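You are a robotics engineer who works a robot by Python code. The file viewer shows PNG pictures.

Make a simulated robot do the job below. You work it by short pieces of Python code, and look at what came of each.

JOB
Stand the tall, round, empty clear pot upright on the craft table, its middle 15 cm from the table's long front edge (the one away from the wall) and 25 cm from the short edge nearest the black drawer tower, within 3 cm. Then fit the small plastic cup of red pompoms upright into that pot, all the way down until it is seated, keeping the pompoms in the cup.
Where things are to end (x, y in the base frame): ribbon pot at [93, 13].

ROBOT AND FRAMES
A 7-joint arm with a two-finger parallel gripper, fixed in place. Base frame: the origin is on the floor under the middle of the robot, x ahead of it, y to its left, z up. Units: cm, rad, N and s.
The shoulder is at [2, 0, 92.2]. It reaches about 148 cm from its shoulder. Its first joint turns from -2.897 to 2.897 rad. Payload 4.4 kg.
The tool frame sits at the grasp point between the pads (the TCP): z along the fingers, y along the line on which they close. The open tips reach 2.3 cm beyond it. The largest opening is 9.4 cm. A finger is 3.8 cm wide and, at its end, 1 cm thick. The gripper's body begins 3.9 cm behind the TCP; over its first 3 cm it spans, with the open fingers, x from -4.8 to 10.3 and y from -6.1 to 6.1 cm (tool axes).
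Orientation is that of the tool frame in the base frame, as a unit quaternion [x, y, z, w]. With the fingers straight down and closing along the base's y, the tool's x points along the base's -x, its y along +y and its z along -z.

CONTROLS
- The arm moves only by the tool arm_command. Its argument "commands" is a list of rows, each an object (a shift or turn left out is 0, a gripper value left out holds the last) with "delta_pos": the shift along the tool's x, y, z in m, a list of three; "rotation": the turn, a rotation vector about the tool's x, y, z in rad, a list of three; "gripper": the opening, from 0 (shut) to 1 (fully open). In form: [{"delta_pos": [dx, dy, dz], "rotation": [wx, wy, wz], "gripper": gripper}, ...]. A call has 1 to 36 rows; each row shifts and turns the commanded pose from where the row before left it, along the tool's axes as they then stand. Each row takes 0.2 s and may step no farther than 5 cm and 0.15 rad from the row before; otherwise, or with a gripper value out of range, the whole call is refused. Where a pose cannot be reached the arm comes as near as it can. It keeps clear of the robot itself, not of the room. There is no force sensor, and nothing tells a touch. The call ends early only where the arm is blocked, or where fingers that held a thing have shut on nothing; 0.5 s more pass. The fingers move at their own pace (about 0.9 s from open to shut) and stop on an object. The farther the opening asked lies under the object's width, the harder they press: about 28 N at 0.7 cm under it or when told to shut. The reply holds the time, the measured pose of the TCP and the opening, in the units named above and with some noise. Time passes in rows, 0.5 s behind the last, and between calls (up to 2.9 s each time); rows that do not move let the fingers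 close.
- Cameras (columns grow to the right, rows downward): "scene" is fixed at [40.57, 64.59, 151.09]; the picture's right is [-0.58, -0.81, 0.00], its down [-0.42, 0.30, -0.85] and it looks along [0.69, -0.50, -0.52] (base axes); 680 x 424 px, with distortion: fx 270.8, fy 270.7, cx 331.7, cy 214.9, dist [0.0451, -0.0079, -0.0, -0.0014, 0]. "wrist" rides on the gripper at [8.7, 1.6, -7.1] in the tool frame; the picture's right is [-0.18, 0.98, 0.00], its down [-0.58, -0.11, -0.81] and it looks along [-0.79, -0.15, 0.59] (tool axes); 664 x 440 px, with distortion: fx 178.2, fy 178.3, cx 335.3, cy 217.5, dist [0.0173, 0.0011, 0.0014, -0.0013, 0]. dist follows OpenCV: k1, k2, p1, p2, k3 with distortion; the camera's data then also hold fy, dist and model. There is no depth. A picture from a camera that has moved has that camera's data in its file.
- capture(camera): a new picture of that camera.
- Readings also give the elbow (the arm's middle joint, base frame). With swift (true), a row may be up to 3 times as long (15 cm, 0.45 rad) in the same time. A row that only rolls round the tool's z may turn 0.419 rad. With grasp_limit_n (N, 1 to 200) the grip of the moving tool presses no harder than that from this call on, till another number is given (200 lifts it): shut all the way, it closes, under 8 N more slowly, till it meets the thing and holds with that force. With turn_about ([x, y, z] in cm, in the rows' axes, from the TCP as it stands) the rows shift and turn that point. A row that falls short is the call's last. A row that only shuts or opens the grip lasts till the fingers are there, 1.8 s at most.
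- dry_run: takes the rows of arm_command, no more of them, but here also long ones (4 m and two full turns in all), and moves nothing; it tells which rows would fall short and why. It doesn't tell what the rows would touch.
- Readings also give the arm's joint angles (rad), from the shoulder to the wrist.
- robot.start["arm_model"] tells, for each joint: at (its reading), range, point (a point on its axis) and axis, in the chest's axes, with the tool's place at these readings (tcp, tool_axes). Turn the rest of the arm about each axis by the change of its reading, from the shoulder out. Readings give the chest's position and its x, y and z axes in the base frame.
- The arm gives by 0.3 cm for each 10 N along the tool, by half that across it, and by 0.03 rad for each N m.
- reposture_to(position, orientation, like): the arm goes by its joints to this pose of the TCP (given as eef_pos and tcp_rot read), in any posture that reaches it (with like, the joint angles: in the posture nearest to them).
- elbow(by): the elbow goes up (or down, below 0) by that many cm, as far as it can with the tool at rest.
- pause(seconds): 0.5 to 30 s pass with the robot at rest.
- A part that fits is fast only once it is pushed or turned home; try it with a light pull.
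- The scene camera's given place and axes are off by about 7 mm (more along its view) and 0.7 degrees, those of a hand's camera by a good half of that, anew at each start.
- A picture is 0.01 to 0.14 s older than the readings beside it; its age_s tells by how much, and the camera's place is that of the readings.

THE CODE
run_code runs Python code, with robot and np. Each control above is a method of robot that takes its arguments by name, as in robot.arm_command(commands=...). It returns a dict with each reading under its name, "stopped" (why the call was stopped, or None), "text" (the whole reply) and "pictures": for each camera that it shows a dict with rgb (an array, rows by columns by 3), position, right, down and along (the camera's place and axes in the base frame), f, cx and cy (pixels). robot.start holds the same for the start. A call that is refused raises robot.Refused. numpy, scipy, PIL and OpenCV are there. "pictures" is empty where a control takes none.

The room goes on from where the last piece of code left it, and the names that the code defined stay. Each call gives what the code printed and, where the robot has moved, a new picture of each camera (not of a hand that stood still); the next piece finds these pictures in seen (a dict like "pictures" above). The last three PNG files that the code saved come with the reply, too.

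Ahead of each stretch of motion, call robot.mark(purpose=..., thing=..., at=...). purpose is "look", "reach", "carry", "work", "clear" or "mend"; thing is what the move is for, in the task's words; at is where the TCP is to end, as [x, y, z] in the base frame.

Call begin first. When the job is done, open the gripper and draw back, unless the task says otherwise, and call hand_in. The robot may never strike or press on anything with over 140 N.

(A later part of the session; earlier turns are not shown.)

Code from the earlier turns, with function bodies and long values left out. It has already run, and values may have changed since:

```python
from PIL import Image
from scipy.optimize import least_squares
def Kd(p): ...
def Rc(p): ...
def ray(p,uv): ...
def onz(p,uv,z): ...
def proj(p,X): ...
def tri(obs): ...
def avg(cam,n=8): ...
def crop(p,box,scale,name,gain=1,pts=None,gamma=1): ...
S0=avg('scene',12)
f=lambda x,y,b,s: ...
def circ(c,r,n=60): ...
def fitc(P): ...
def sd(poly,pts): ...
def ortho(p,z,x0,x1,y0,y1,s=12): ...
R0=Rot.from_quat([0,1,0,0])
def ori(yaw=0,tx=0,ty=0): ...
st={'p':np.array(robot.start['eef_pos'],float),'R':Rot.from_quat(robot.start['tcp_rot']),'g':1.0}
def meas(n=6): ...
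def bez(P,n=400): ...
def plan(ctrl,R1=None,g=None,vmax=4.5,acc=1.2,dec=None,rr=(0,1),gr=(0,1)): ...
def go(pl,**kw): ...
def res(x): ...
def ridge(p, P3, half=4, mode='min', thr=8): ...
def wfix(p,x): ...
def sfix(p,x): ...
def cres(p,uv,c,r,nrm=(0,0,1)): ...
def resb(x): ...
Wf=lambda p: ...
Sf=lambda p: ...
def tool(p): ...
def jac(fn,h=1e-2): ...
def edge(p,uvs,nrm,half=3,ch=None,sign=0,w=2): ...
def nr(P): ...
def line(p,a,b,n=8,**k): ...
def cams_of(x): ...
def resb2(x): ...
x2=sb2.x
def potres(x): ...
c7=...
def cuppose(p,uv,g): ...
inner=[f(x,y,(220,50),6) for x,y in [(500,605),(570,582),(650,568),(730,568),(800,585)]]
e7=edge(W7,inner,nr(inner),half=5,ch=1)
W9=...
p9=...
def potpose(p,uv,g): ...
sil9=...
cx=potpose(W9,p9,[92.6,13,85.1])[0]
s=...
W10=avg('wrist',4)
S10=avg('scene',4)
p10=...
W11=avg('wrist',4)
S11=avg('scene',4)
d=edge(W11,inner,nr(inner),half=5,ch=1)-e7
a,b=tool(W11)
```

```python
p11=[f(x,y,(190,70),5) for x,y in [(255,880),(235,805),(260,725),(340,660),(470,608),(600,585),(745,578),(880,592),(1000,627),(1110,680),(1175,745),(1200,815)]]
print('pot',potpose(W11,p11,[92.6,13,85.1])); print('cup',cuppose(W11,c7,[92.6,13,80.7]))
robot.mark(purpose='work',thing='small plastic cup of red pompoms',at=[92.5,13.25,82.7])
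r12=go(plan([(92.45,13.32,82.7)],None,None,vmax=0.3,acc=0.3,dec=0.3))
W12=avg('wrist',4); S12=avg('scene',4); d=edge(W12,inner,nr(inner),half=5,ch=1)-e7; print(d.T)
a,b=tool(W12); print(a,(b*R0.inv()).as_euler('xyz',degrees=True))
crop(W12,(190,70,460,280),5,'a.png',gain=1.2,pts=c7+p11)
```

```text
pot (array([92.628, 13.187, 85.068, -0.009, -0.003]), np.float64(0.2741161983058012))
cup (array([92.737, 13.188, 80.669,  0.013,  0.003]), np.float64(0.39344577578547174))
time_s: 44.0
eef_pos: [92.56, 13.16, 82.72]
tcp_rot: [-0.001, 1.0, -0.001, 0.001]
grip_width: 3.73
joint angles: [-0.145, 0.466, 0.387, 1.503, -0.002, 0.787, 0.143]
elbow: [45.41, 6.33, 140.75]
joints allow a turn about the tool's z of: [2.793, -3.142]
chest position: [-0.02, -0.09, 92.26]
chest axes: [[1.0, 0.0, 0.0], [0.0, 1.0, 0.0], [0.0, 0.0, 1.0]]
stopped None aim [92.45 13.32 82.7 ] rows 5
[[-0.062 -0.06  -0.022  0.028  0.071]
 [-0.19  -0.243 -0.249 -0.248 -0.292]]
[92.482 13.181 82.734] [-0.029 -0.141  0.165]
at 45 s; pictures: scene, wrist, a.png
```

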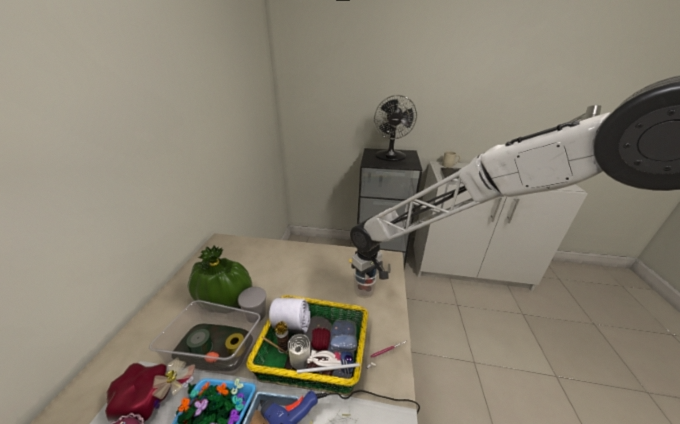

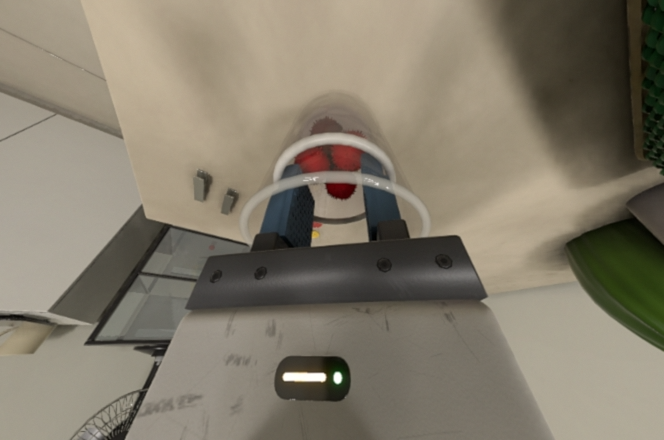

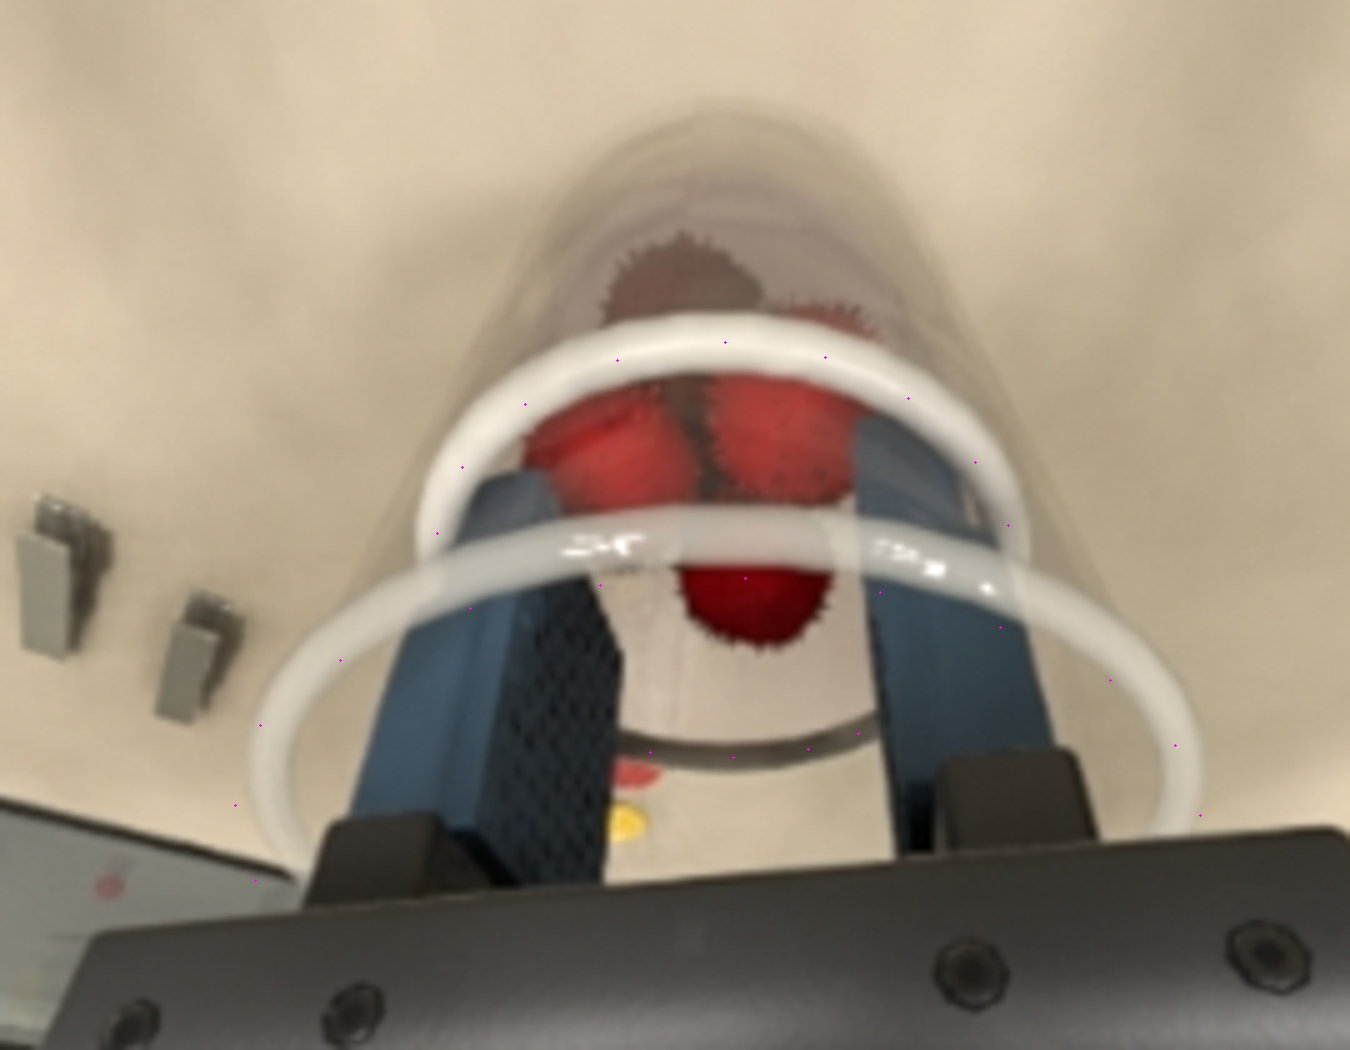

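```python
robot.mark(purpose='work',thing='small plastic cup of red pompoms',at=[92.5,13.25,93.4])
pa=plan([(92.45,13.32,93.4)],None,None,vmax=2.2,acc=0.6,dec=0.7)
keep=dict(st); st['p']=pa[1][-1].copy()
pb=plan([(92.45,13.32,82.7)],None,None,vmax=1.8,acc=0.7,dec=0.4)
st.update(keep)
r=go(pa,grasp_limit_n=15)
robot.mark(purpose='work',thing='small plastic cup of red pompoms',at=[92.5,13.25,82.1])
dz=lambda d:{'delta_pos':(st['R'].inv().apply([0,0,d])/100).tolist()}
rows=pb[0]+[dz(-0.25)]*6+[{}]*2
r13=go((rows,np.array([[92.45,13.32,81.2]]),st['R'],None))
W13=avg('wrist',3); d=edge(W13,inner,nr(inner),half=5,ch=1)-e7; print(d.T)
a,b=tool(W13); print(a,(b*R0.inv()).as_euler('xyz',degrees=True))
crop(W13,(190,70,460,280),5,'a.png',gain=1.2,pts=c7+p11)
```

```text
time_s: 47.7
eef_pos: [92.53, 13.29, 93.52]
tcp_rot: [0.0, 1.0, -0.001, 0.0]
grip_width: 3.73
joint angles: [-0.147, 0.391, 0.337, 1.497, -0.002, 0.916, 0.145]
elbow: [40.53, 5.9, 145.54]
joints allow a turn about the tool's z of: [2.793, -3.142]
chest position: [-0.02, -0.09, 92.26]
chest axes: [[1.0, 0.0, 0.0], [0.0, 1.0, 0.0], [0.0, 0.0, 1.0]]
stopped None aim [92.45 13.32 93.4 ] rows 9
time_s: 51.4
eef_pos: [92.68, 13.1, 82.12]
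tcp_rot: [0.0, 1.0, -0.002, -0.001]
grip_width: 3.73
joint angles: [-0.145, 0.49, 0.354, 1.52, -0.005, 0.782, 0.147]
elbow: [45.92, 6.54, 140.96]
joints allow a turn about the tool's z of: [2.793, -3.142]
chest position: [-0.03, -0.09, 92.26]
chest axes: [[1.0, 0.0, 0.0002], [0.0, 1.0, 0.0], [-0.0002, 0.0, 1.0]]
stopped None aim [92.45 13.32 81.2 ] rows 18
[[-0.031 -0.072 -0.013  0.023  0.106]
 [-0.095 -0.291 -0.149 -0.199 -0.437]]
[92.715 13.289 82.16 ] [-0.184  0.05   0.146]
at 52 s; pictures: scene, wrist, a.png
```

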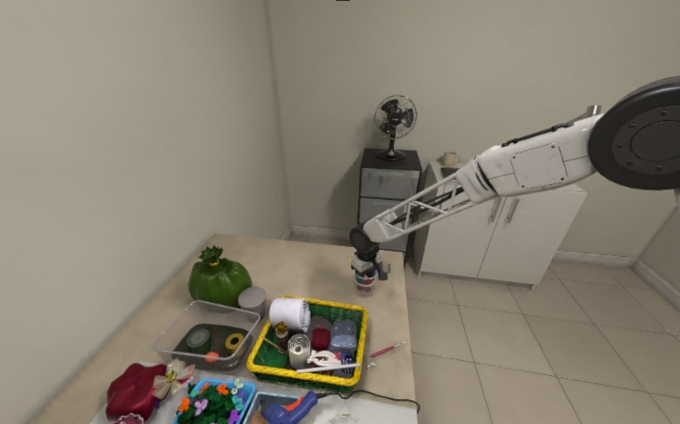

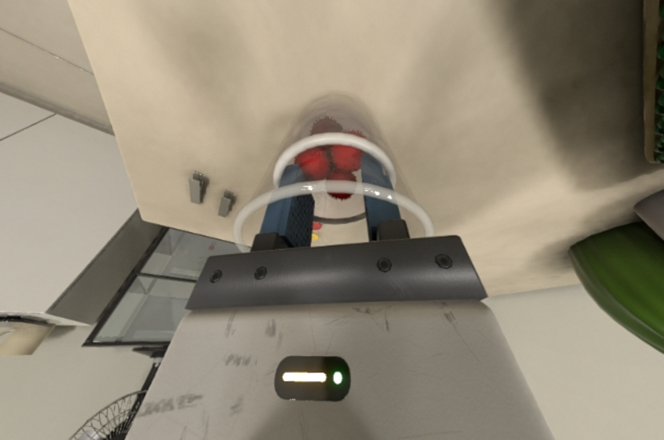

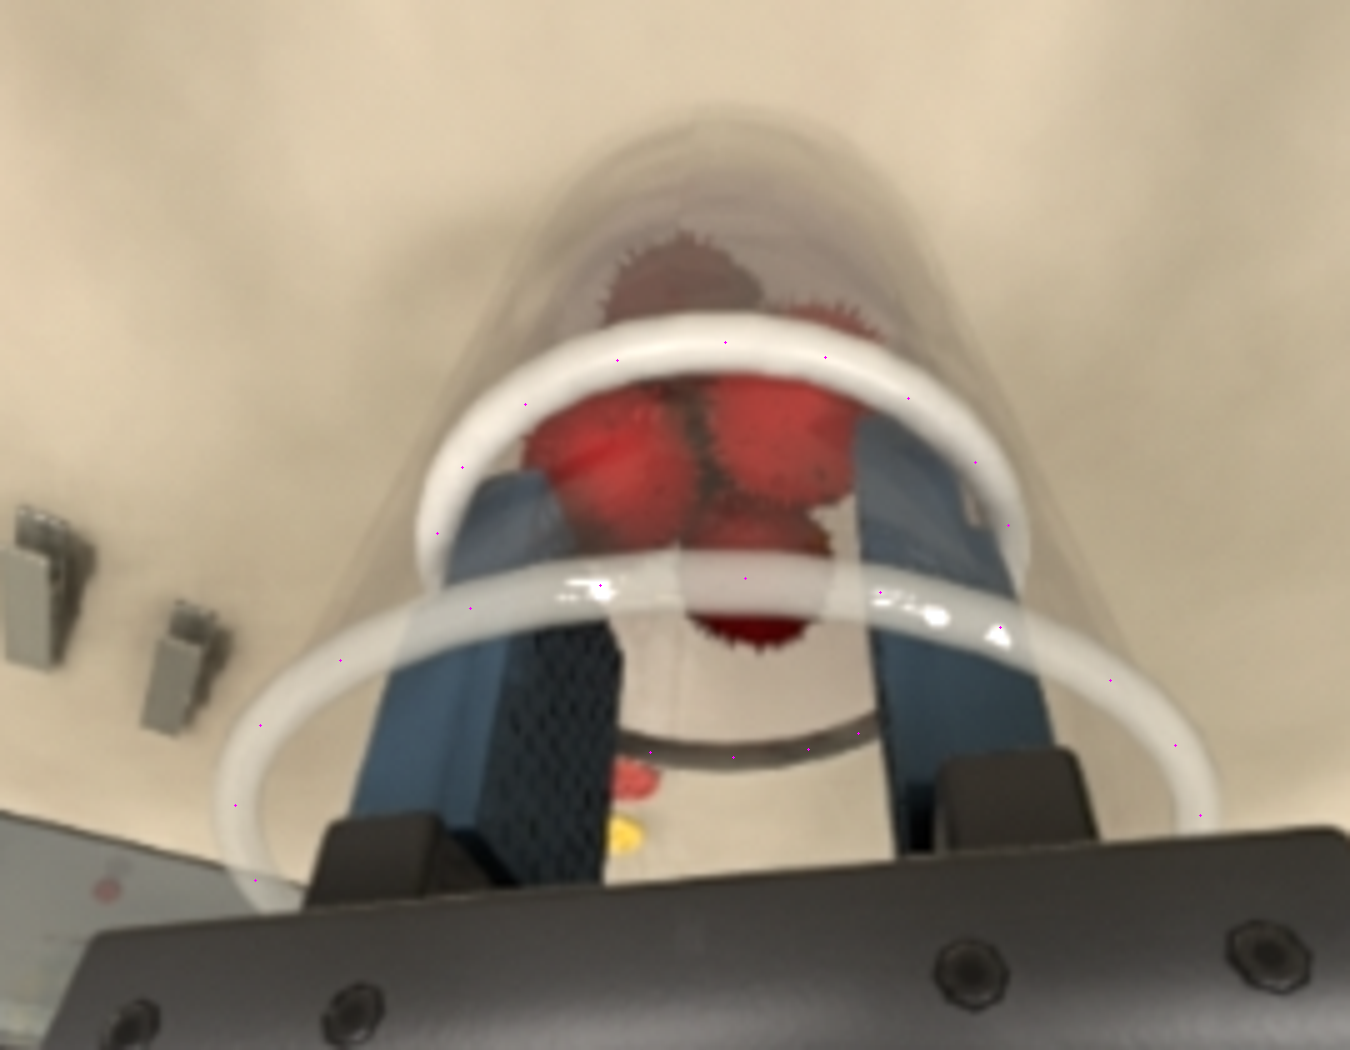

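```python
robot.mark(purpose='work',thing='small plastic cup of red pompoms',at=[92.5,13.25,82.5])
r14=go(plan([(92.45,13.32,82.45)],None,None,vmax=0.35,acc=0.3,dec=0.3))
W14=avg('wrist',4); d=edge(W14,inner,nr(inner),half=5,ch=1)-e7; print(d.T)
a,b=tool(W14); print(a,(b*R0.inv()).as_euler('xyz',degrees=True))
crop(W14,(190,70,460,280),5,'a.png',gain=1.2,pts=c7+p11)
```

```text
time_s: 53.3
eef_pos: [92.52, 13.25, 82.37]
tcp_rot: [-0.001, 1.0, -0.001, 0.001]
grip_width: 3.73
joint angles: [-0.147, 0.483, 0.354, 1.524, -0.002, 0.78, 0.145]
elbow: [45.55, 6.47, 141.15]
joints allow a turn about the tool's z of: [2.793, -3.142]
chest position: [-0.02, -0.09, 92.26]
chest axes: [[1.0, 0.0, 0.0], [0.0, 1.0, 0.0], [0.0, 0.0, 1.0]]
stopped None aim [92.45 13.32 82.45] rows 5
[[-0.031 -0.06  -0.013  0.023  0.094]
 [-0.095 -0.243 -0.149 -0.199 -0.389]]
[92.393 13.283 82.419] [-0.176 -0.159  0.086]
at 54 s; pictures: scene, wrist, a.png
```

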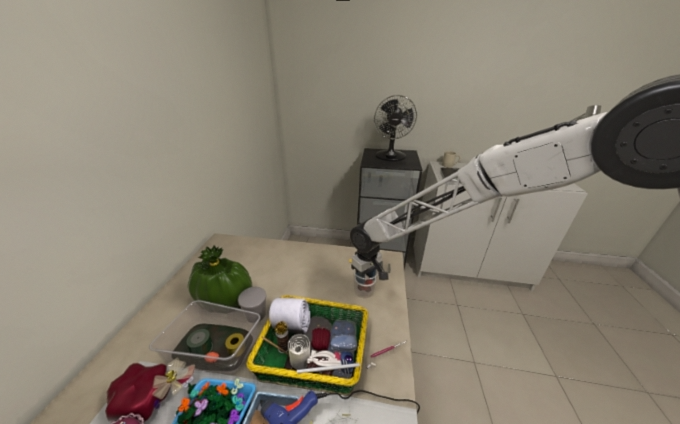

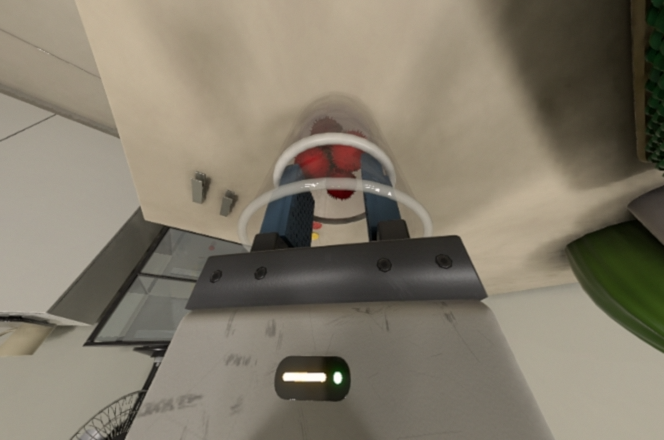

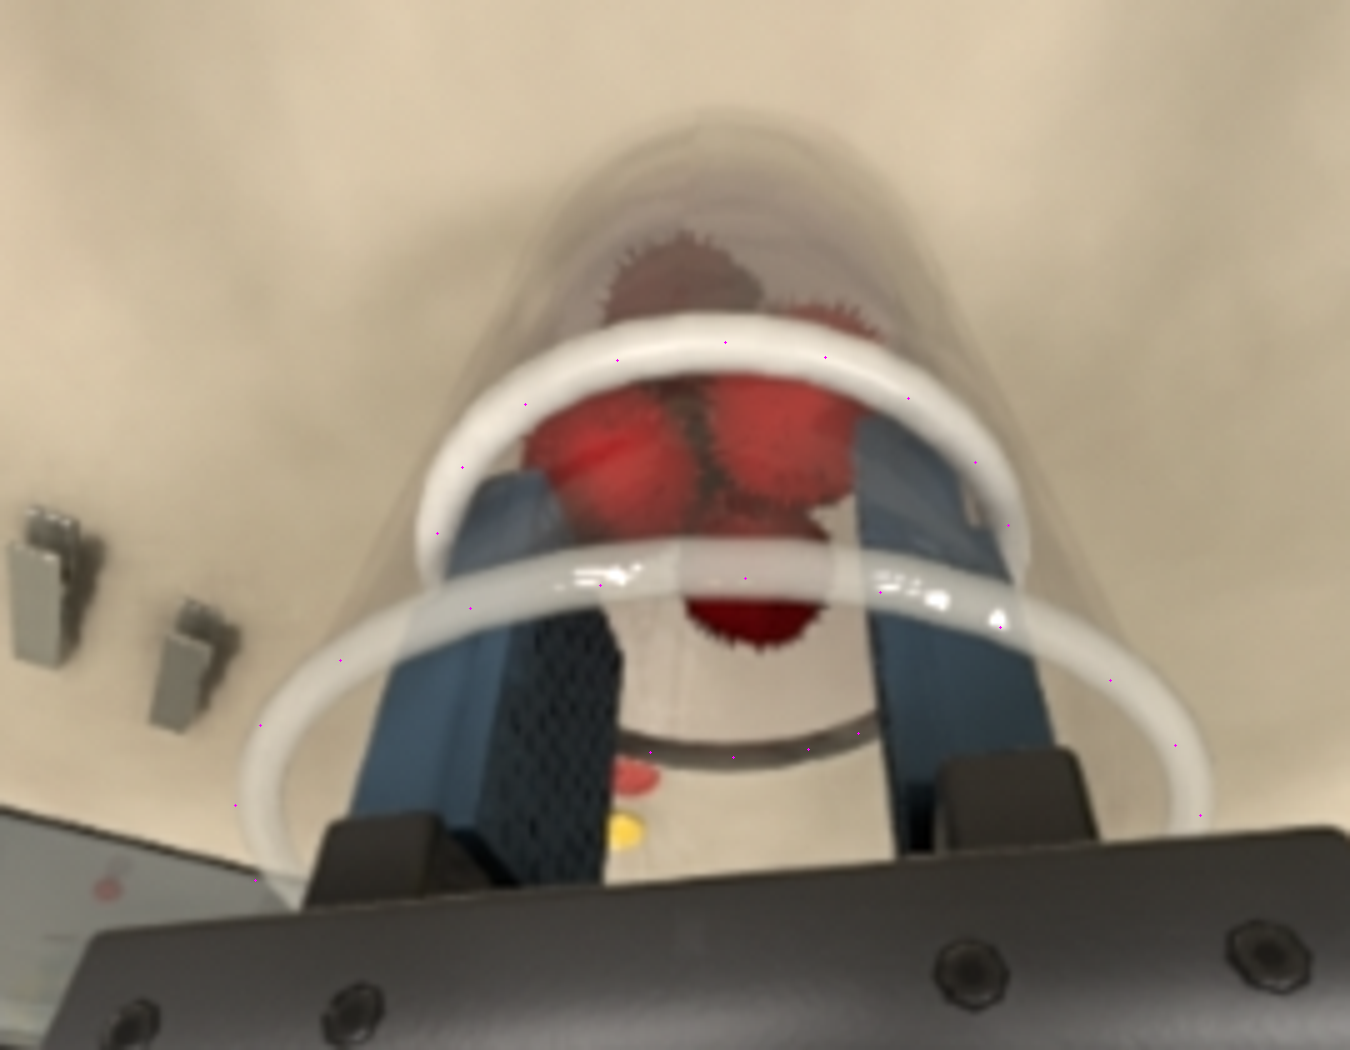

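```python
robot.mark(purpose='work',thing='small plastic cup of red pompoms',at=[92.55,13.25,82.15])
pa=plan([(92.45,13.32,93.2)],None,None,vmax=2.2,acc=0.6,dec=0.7)
keep=dict(st); st['p']=pa[1][-1].copy()
pb=plan([(92.42,13.32,82.7)],None,None,vmax=1.8,acc=0.7,dec=0.4)
st.update(keep)
rows=pa[0]+pb[0]+[dz(-0.25)]*4+[{}]
r15=go((rows,np.array([[92.42,13.32,81.7]]),st['R'],None))
W15=avg('wrist',3); d=edge(W15,inner,nr(inner),half=5,ch=1)-e7; print(d.T)
a,b=tool(W15); print(a,(b*R0.inv()).as_euler('xyz',degrees=True))
crop(W15,(190,70,460,280),5,'a.png',gain=1.2,pts=c7+p11)
```

```text
time_s: 59.0
eef_pos: [92.5, 13.12, 82.19]
tcp_rot: [0.0, 1.0, -0.002, 0.001]
grip_width: 3.73
joint angles: [-0.145, 0.482, 0.368, 1.515, -0.005, 0.778, 0.147]
elbow: [45.68, 6.31, 140.83]
joints allow a turn about the tool's z of: [2.793, -3.142]
chest position: [-0.03, -0.09, 92.26]
chest axes: [[1.0, 0.0, 0.0001], [0.0, 1.0, 0.0], [-0.0001, 0.0, 1.0]]
stopped None aim [92.42 13.32 81.7 ] rows 24
[[-0.031 -0.06  -0.013  0.023  0.047]
 [-0.095 -0.243 -0.149 -0.199 -0.194]]
[92.615 13.287 82.261] [-0.263 -0.158  0.091]
at 60 s; pictures: scene, wrist, a.png
```

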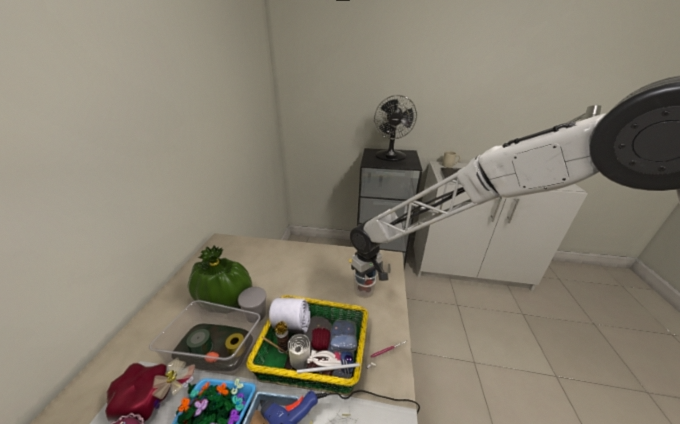

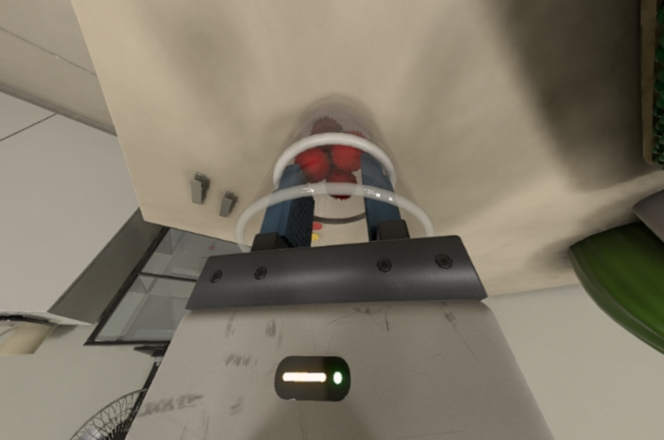

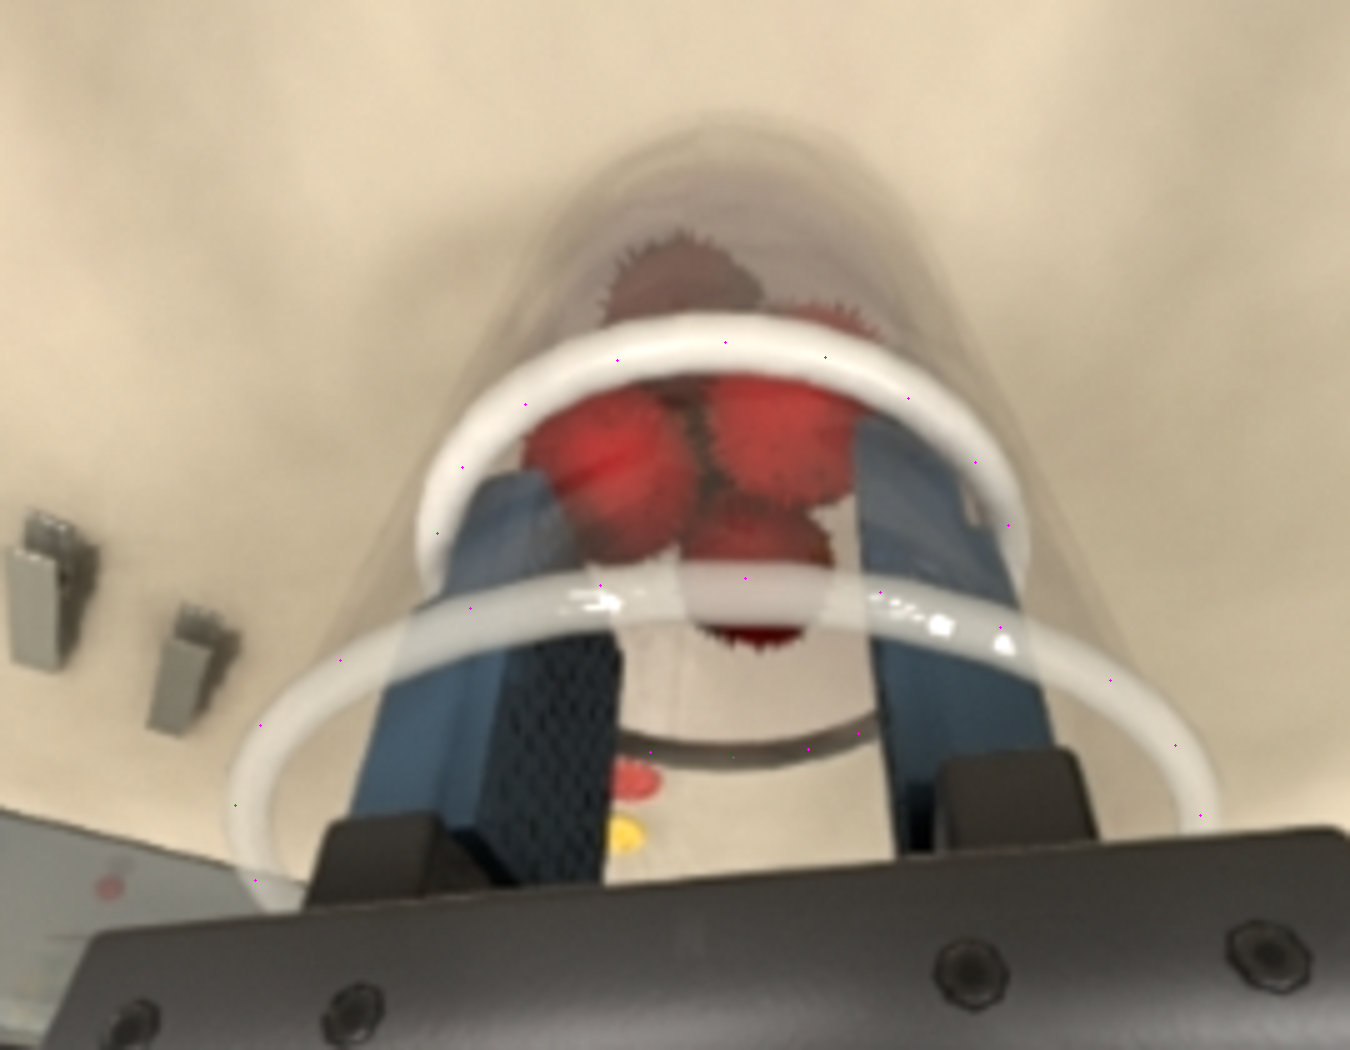

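```python
robot.mark(purpose='clear',thing='small plastic cup of red pompoms',at=[91,13,103])
rows=[dz(0.2),dz(0.17),{'gripper':0.3}]
st['p']=np.array([92.42,13.32,82.07]); st['g']=0.3
pl=plan([(92.5,13.3,88),(92.5,13.3,94),(92.3,13.3,98),(91,13,103)],None,1.0,vmax=2.8,acc=0.45,dec=0.9,gr=(0.5,1))
print(pl[1].round(2))
r16=go((rows+pl[0],pl[1],pl[2],1.0))
S16=avg('scene',10); W16=avg('wrist',6)
crop(W16,(280,10,400,140),9,'a.png',gain=1.1)
crop(S16,(320,220,420,320),10,'b.png',gain=1.3)
Image.fromarray(np.vstack([S0['rgb'][225:,80:440],S16['rgb'][225:,80:440]]).astype(np.uint8)).resize((1080,1194),Image.BICUBIC).save('c.png')
```

```text
[[ 92.42  13.32  82.07]
 [ 92.42  13.32  82.38]
 [ 92.43  13.32  83.13]
 [ 92.45  13.31  84.32]
 [ 92.46  13.31  85.94]
 [ 92.48  13.3   88.01]
 [ 92.48  13.3   90.52]
 [ 92.45  13.3   93.29]
 [ 92.33  13.29  96.06]
 [ 91.95  13.21  98.8 ]
 [ 91.48  13.11 101.07]
 [ 91.14  13.03 102.46]
 [ 91.    13.   103.  ]]
time_s: 63.4
eef_pos: [91.1, 12.91, 102.98]
tcp_rot: [-0.002, 1.0, 0.002, 0.003]
grip_width: 9.37
joint angles: [-0.145, 0.33, 0.279, 1.511, 0.002, 1.016, 0.14]
elbow: [35.89, 4.85, 149.15]
joints allow a turn about the tool's z of: [2.793, -3.142]
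chest position: [-0.02, -0.09, 92.26]
chest axes: [[1.0, 0.0, 0.0], [0.0, 1.0, 0.0], [0.0, 0.0, 1.0]]
stopped None aim [ 91.  13. 103.] rows 15
at 63 s; pictures: scene, wrist, a.png, b.png, c.png
```

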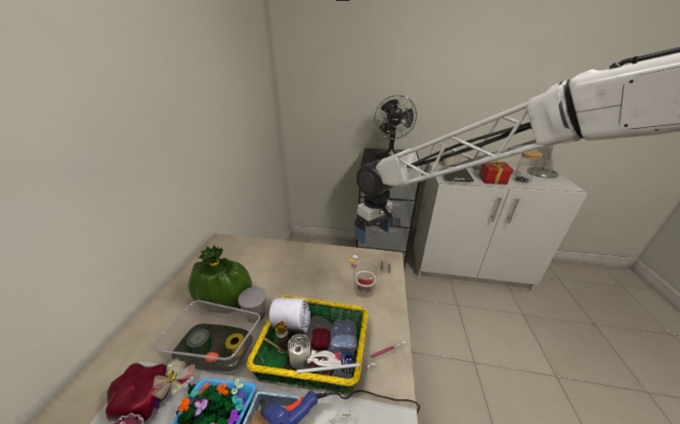

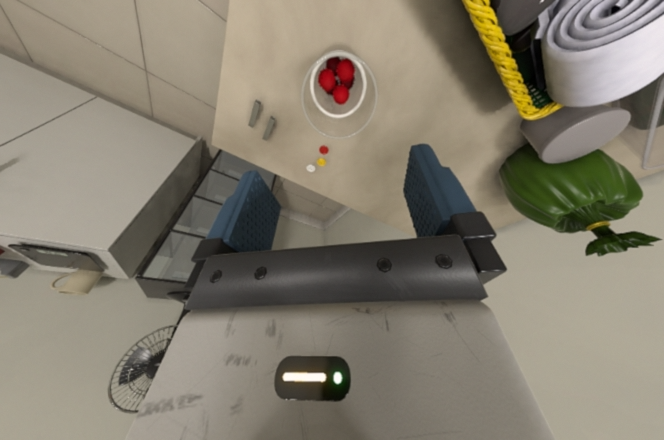

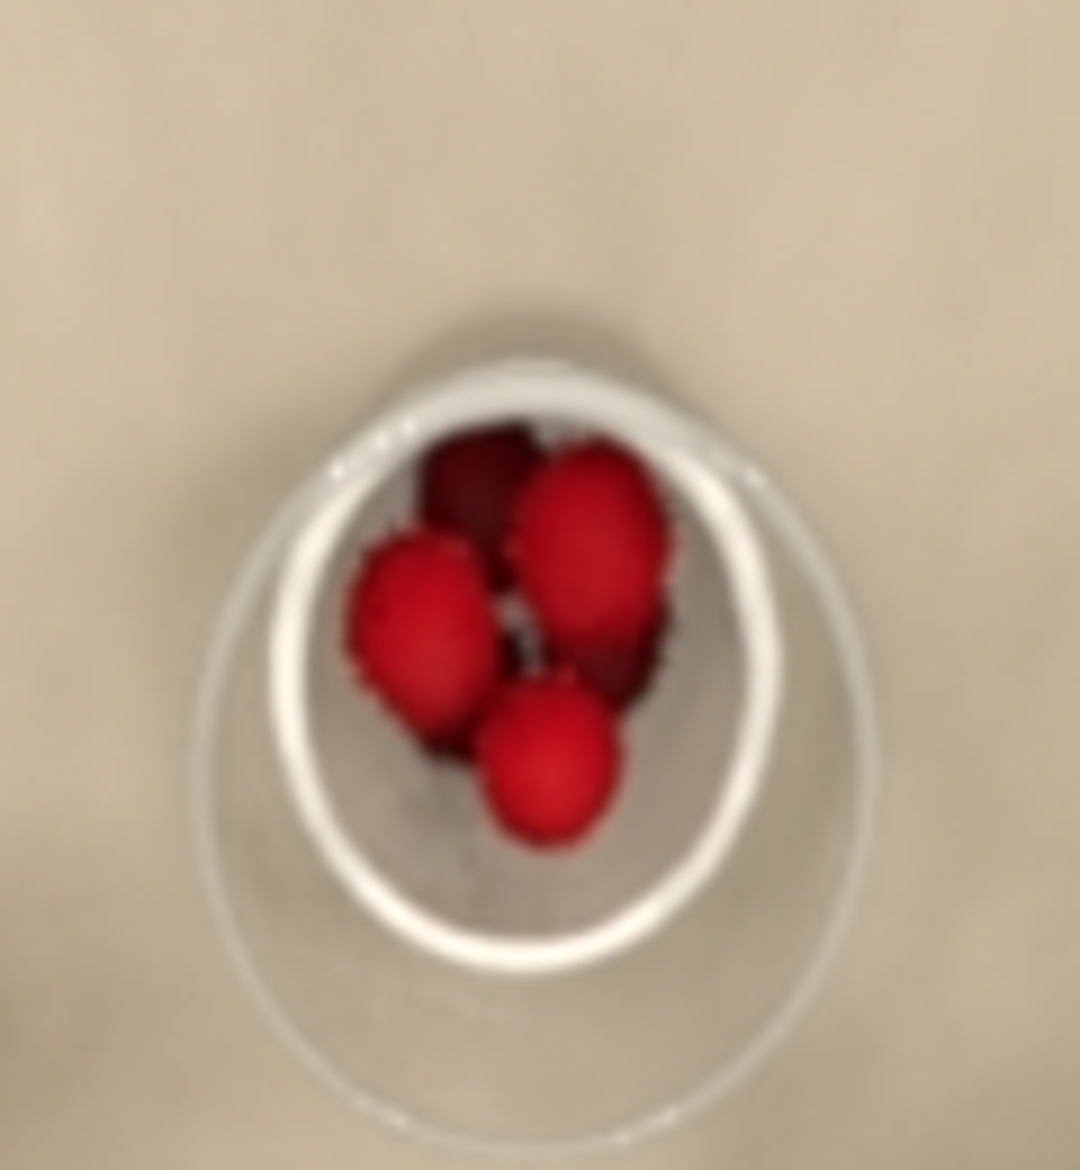

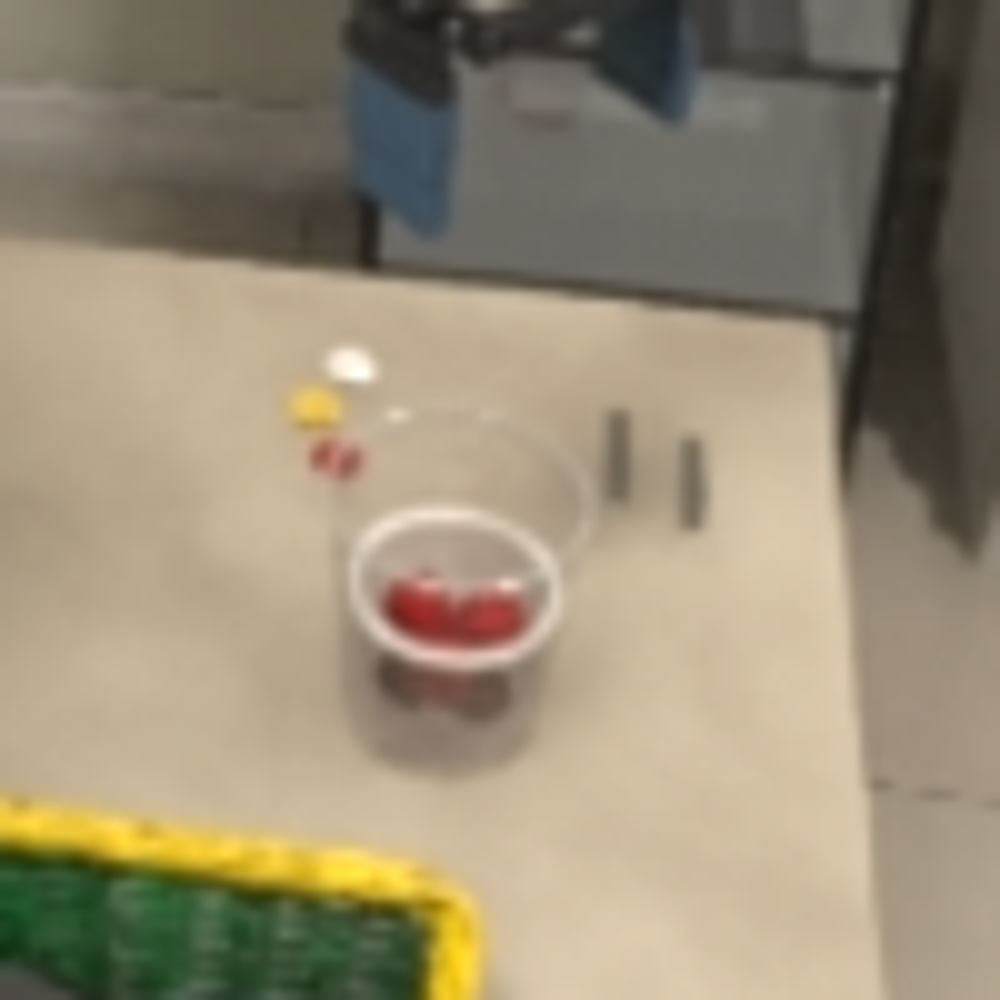

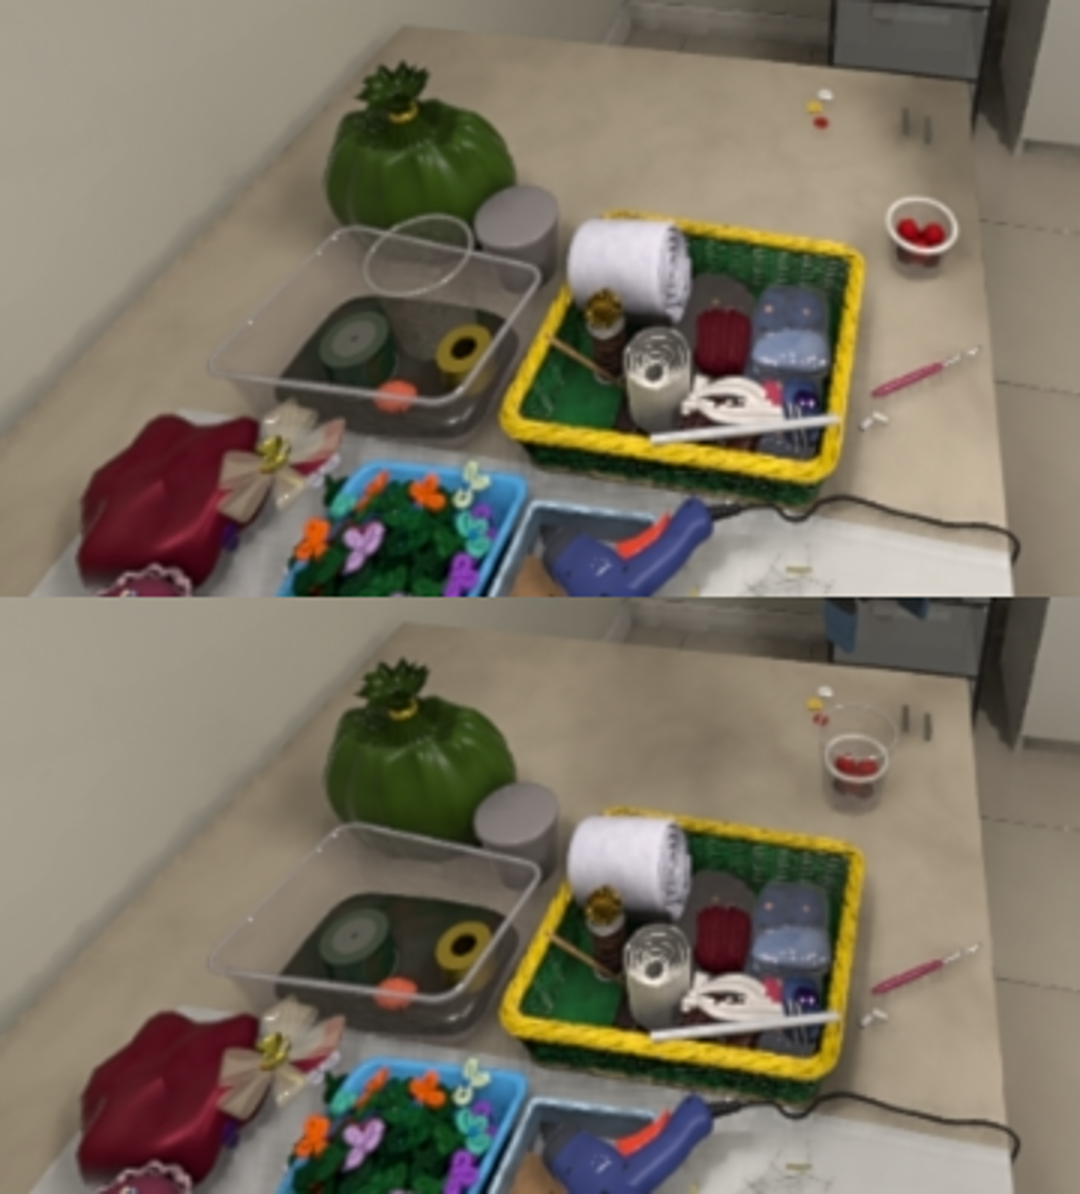

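```python
pf=[f(x,y,(280,10),9) for x,y in [(338,470),(240,600),(200,780),(240,980),(398,1120),(530,1152),(672,1118),(810,980),(870,780),(835,600),(752,477)]]
cf=[f(x,y,(280,10),9) for x,y in [(315,540),(287,670),(320,820),(410,922),(525,956),(640,918),(730,810),(763,670),(735,530)]]
cSf=ridge(Sf(S16),circ([92.7,13.2,80.7],3.63,40),2.5)
s=least_squares(lambda x:np.r_[cres(Wf(W16),cf,x[:3],x[3]),cres(Sf(S16),cSf[:,:2],x[:3],x[3])],[92.7,13.2,80.7,3.63],loss='soft_l1'); print('cup rim',s.x)
pc=fitc(onz(Wf(W16),pf,85.15)); print('pot',pc)
th=x2[24]; print('from long edge',pc[0]@[np.cos(th),np.sin(th)]-x2[25],'from short edge',x2[26]-pc[0]@[np.sin(th),-np.cos(th)])
```

```text
cup rim [92.59  13.196 80.801  3.628]
pot (array([92.68, 13.22]), np.float64(4.58), np.float64(0.046))
from long edge 15.220987969408391 from short edge 25.639119967277523
at 63 s; pictures: none, as the robot has not moved
```

Request:
hand_in()

```text
Handed in.
```

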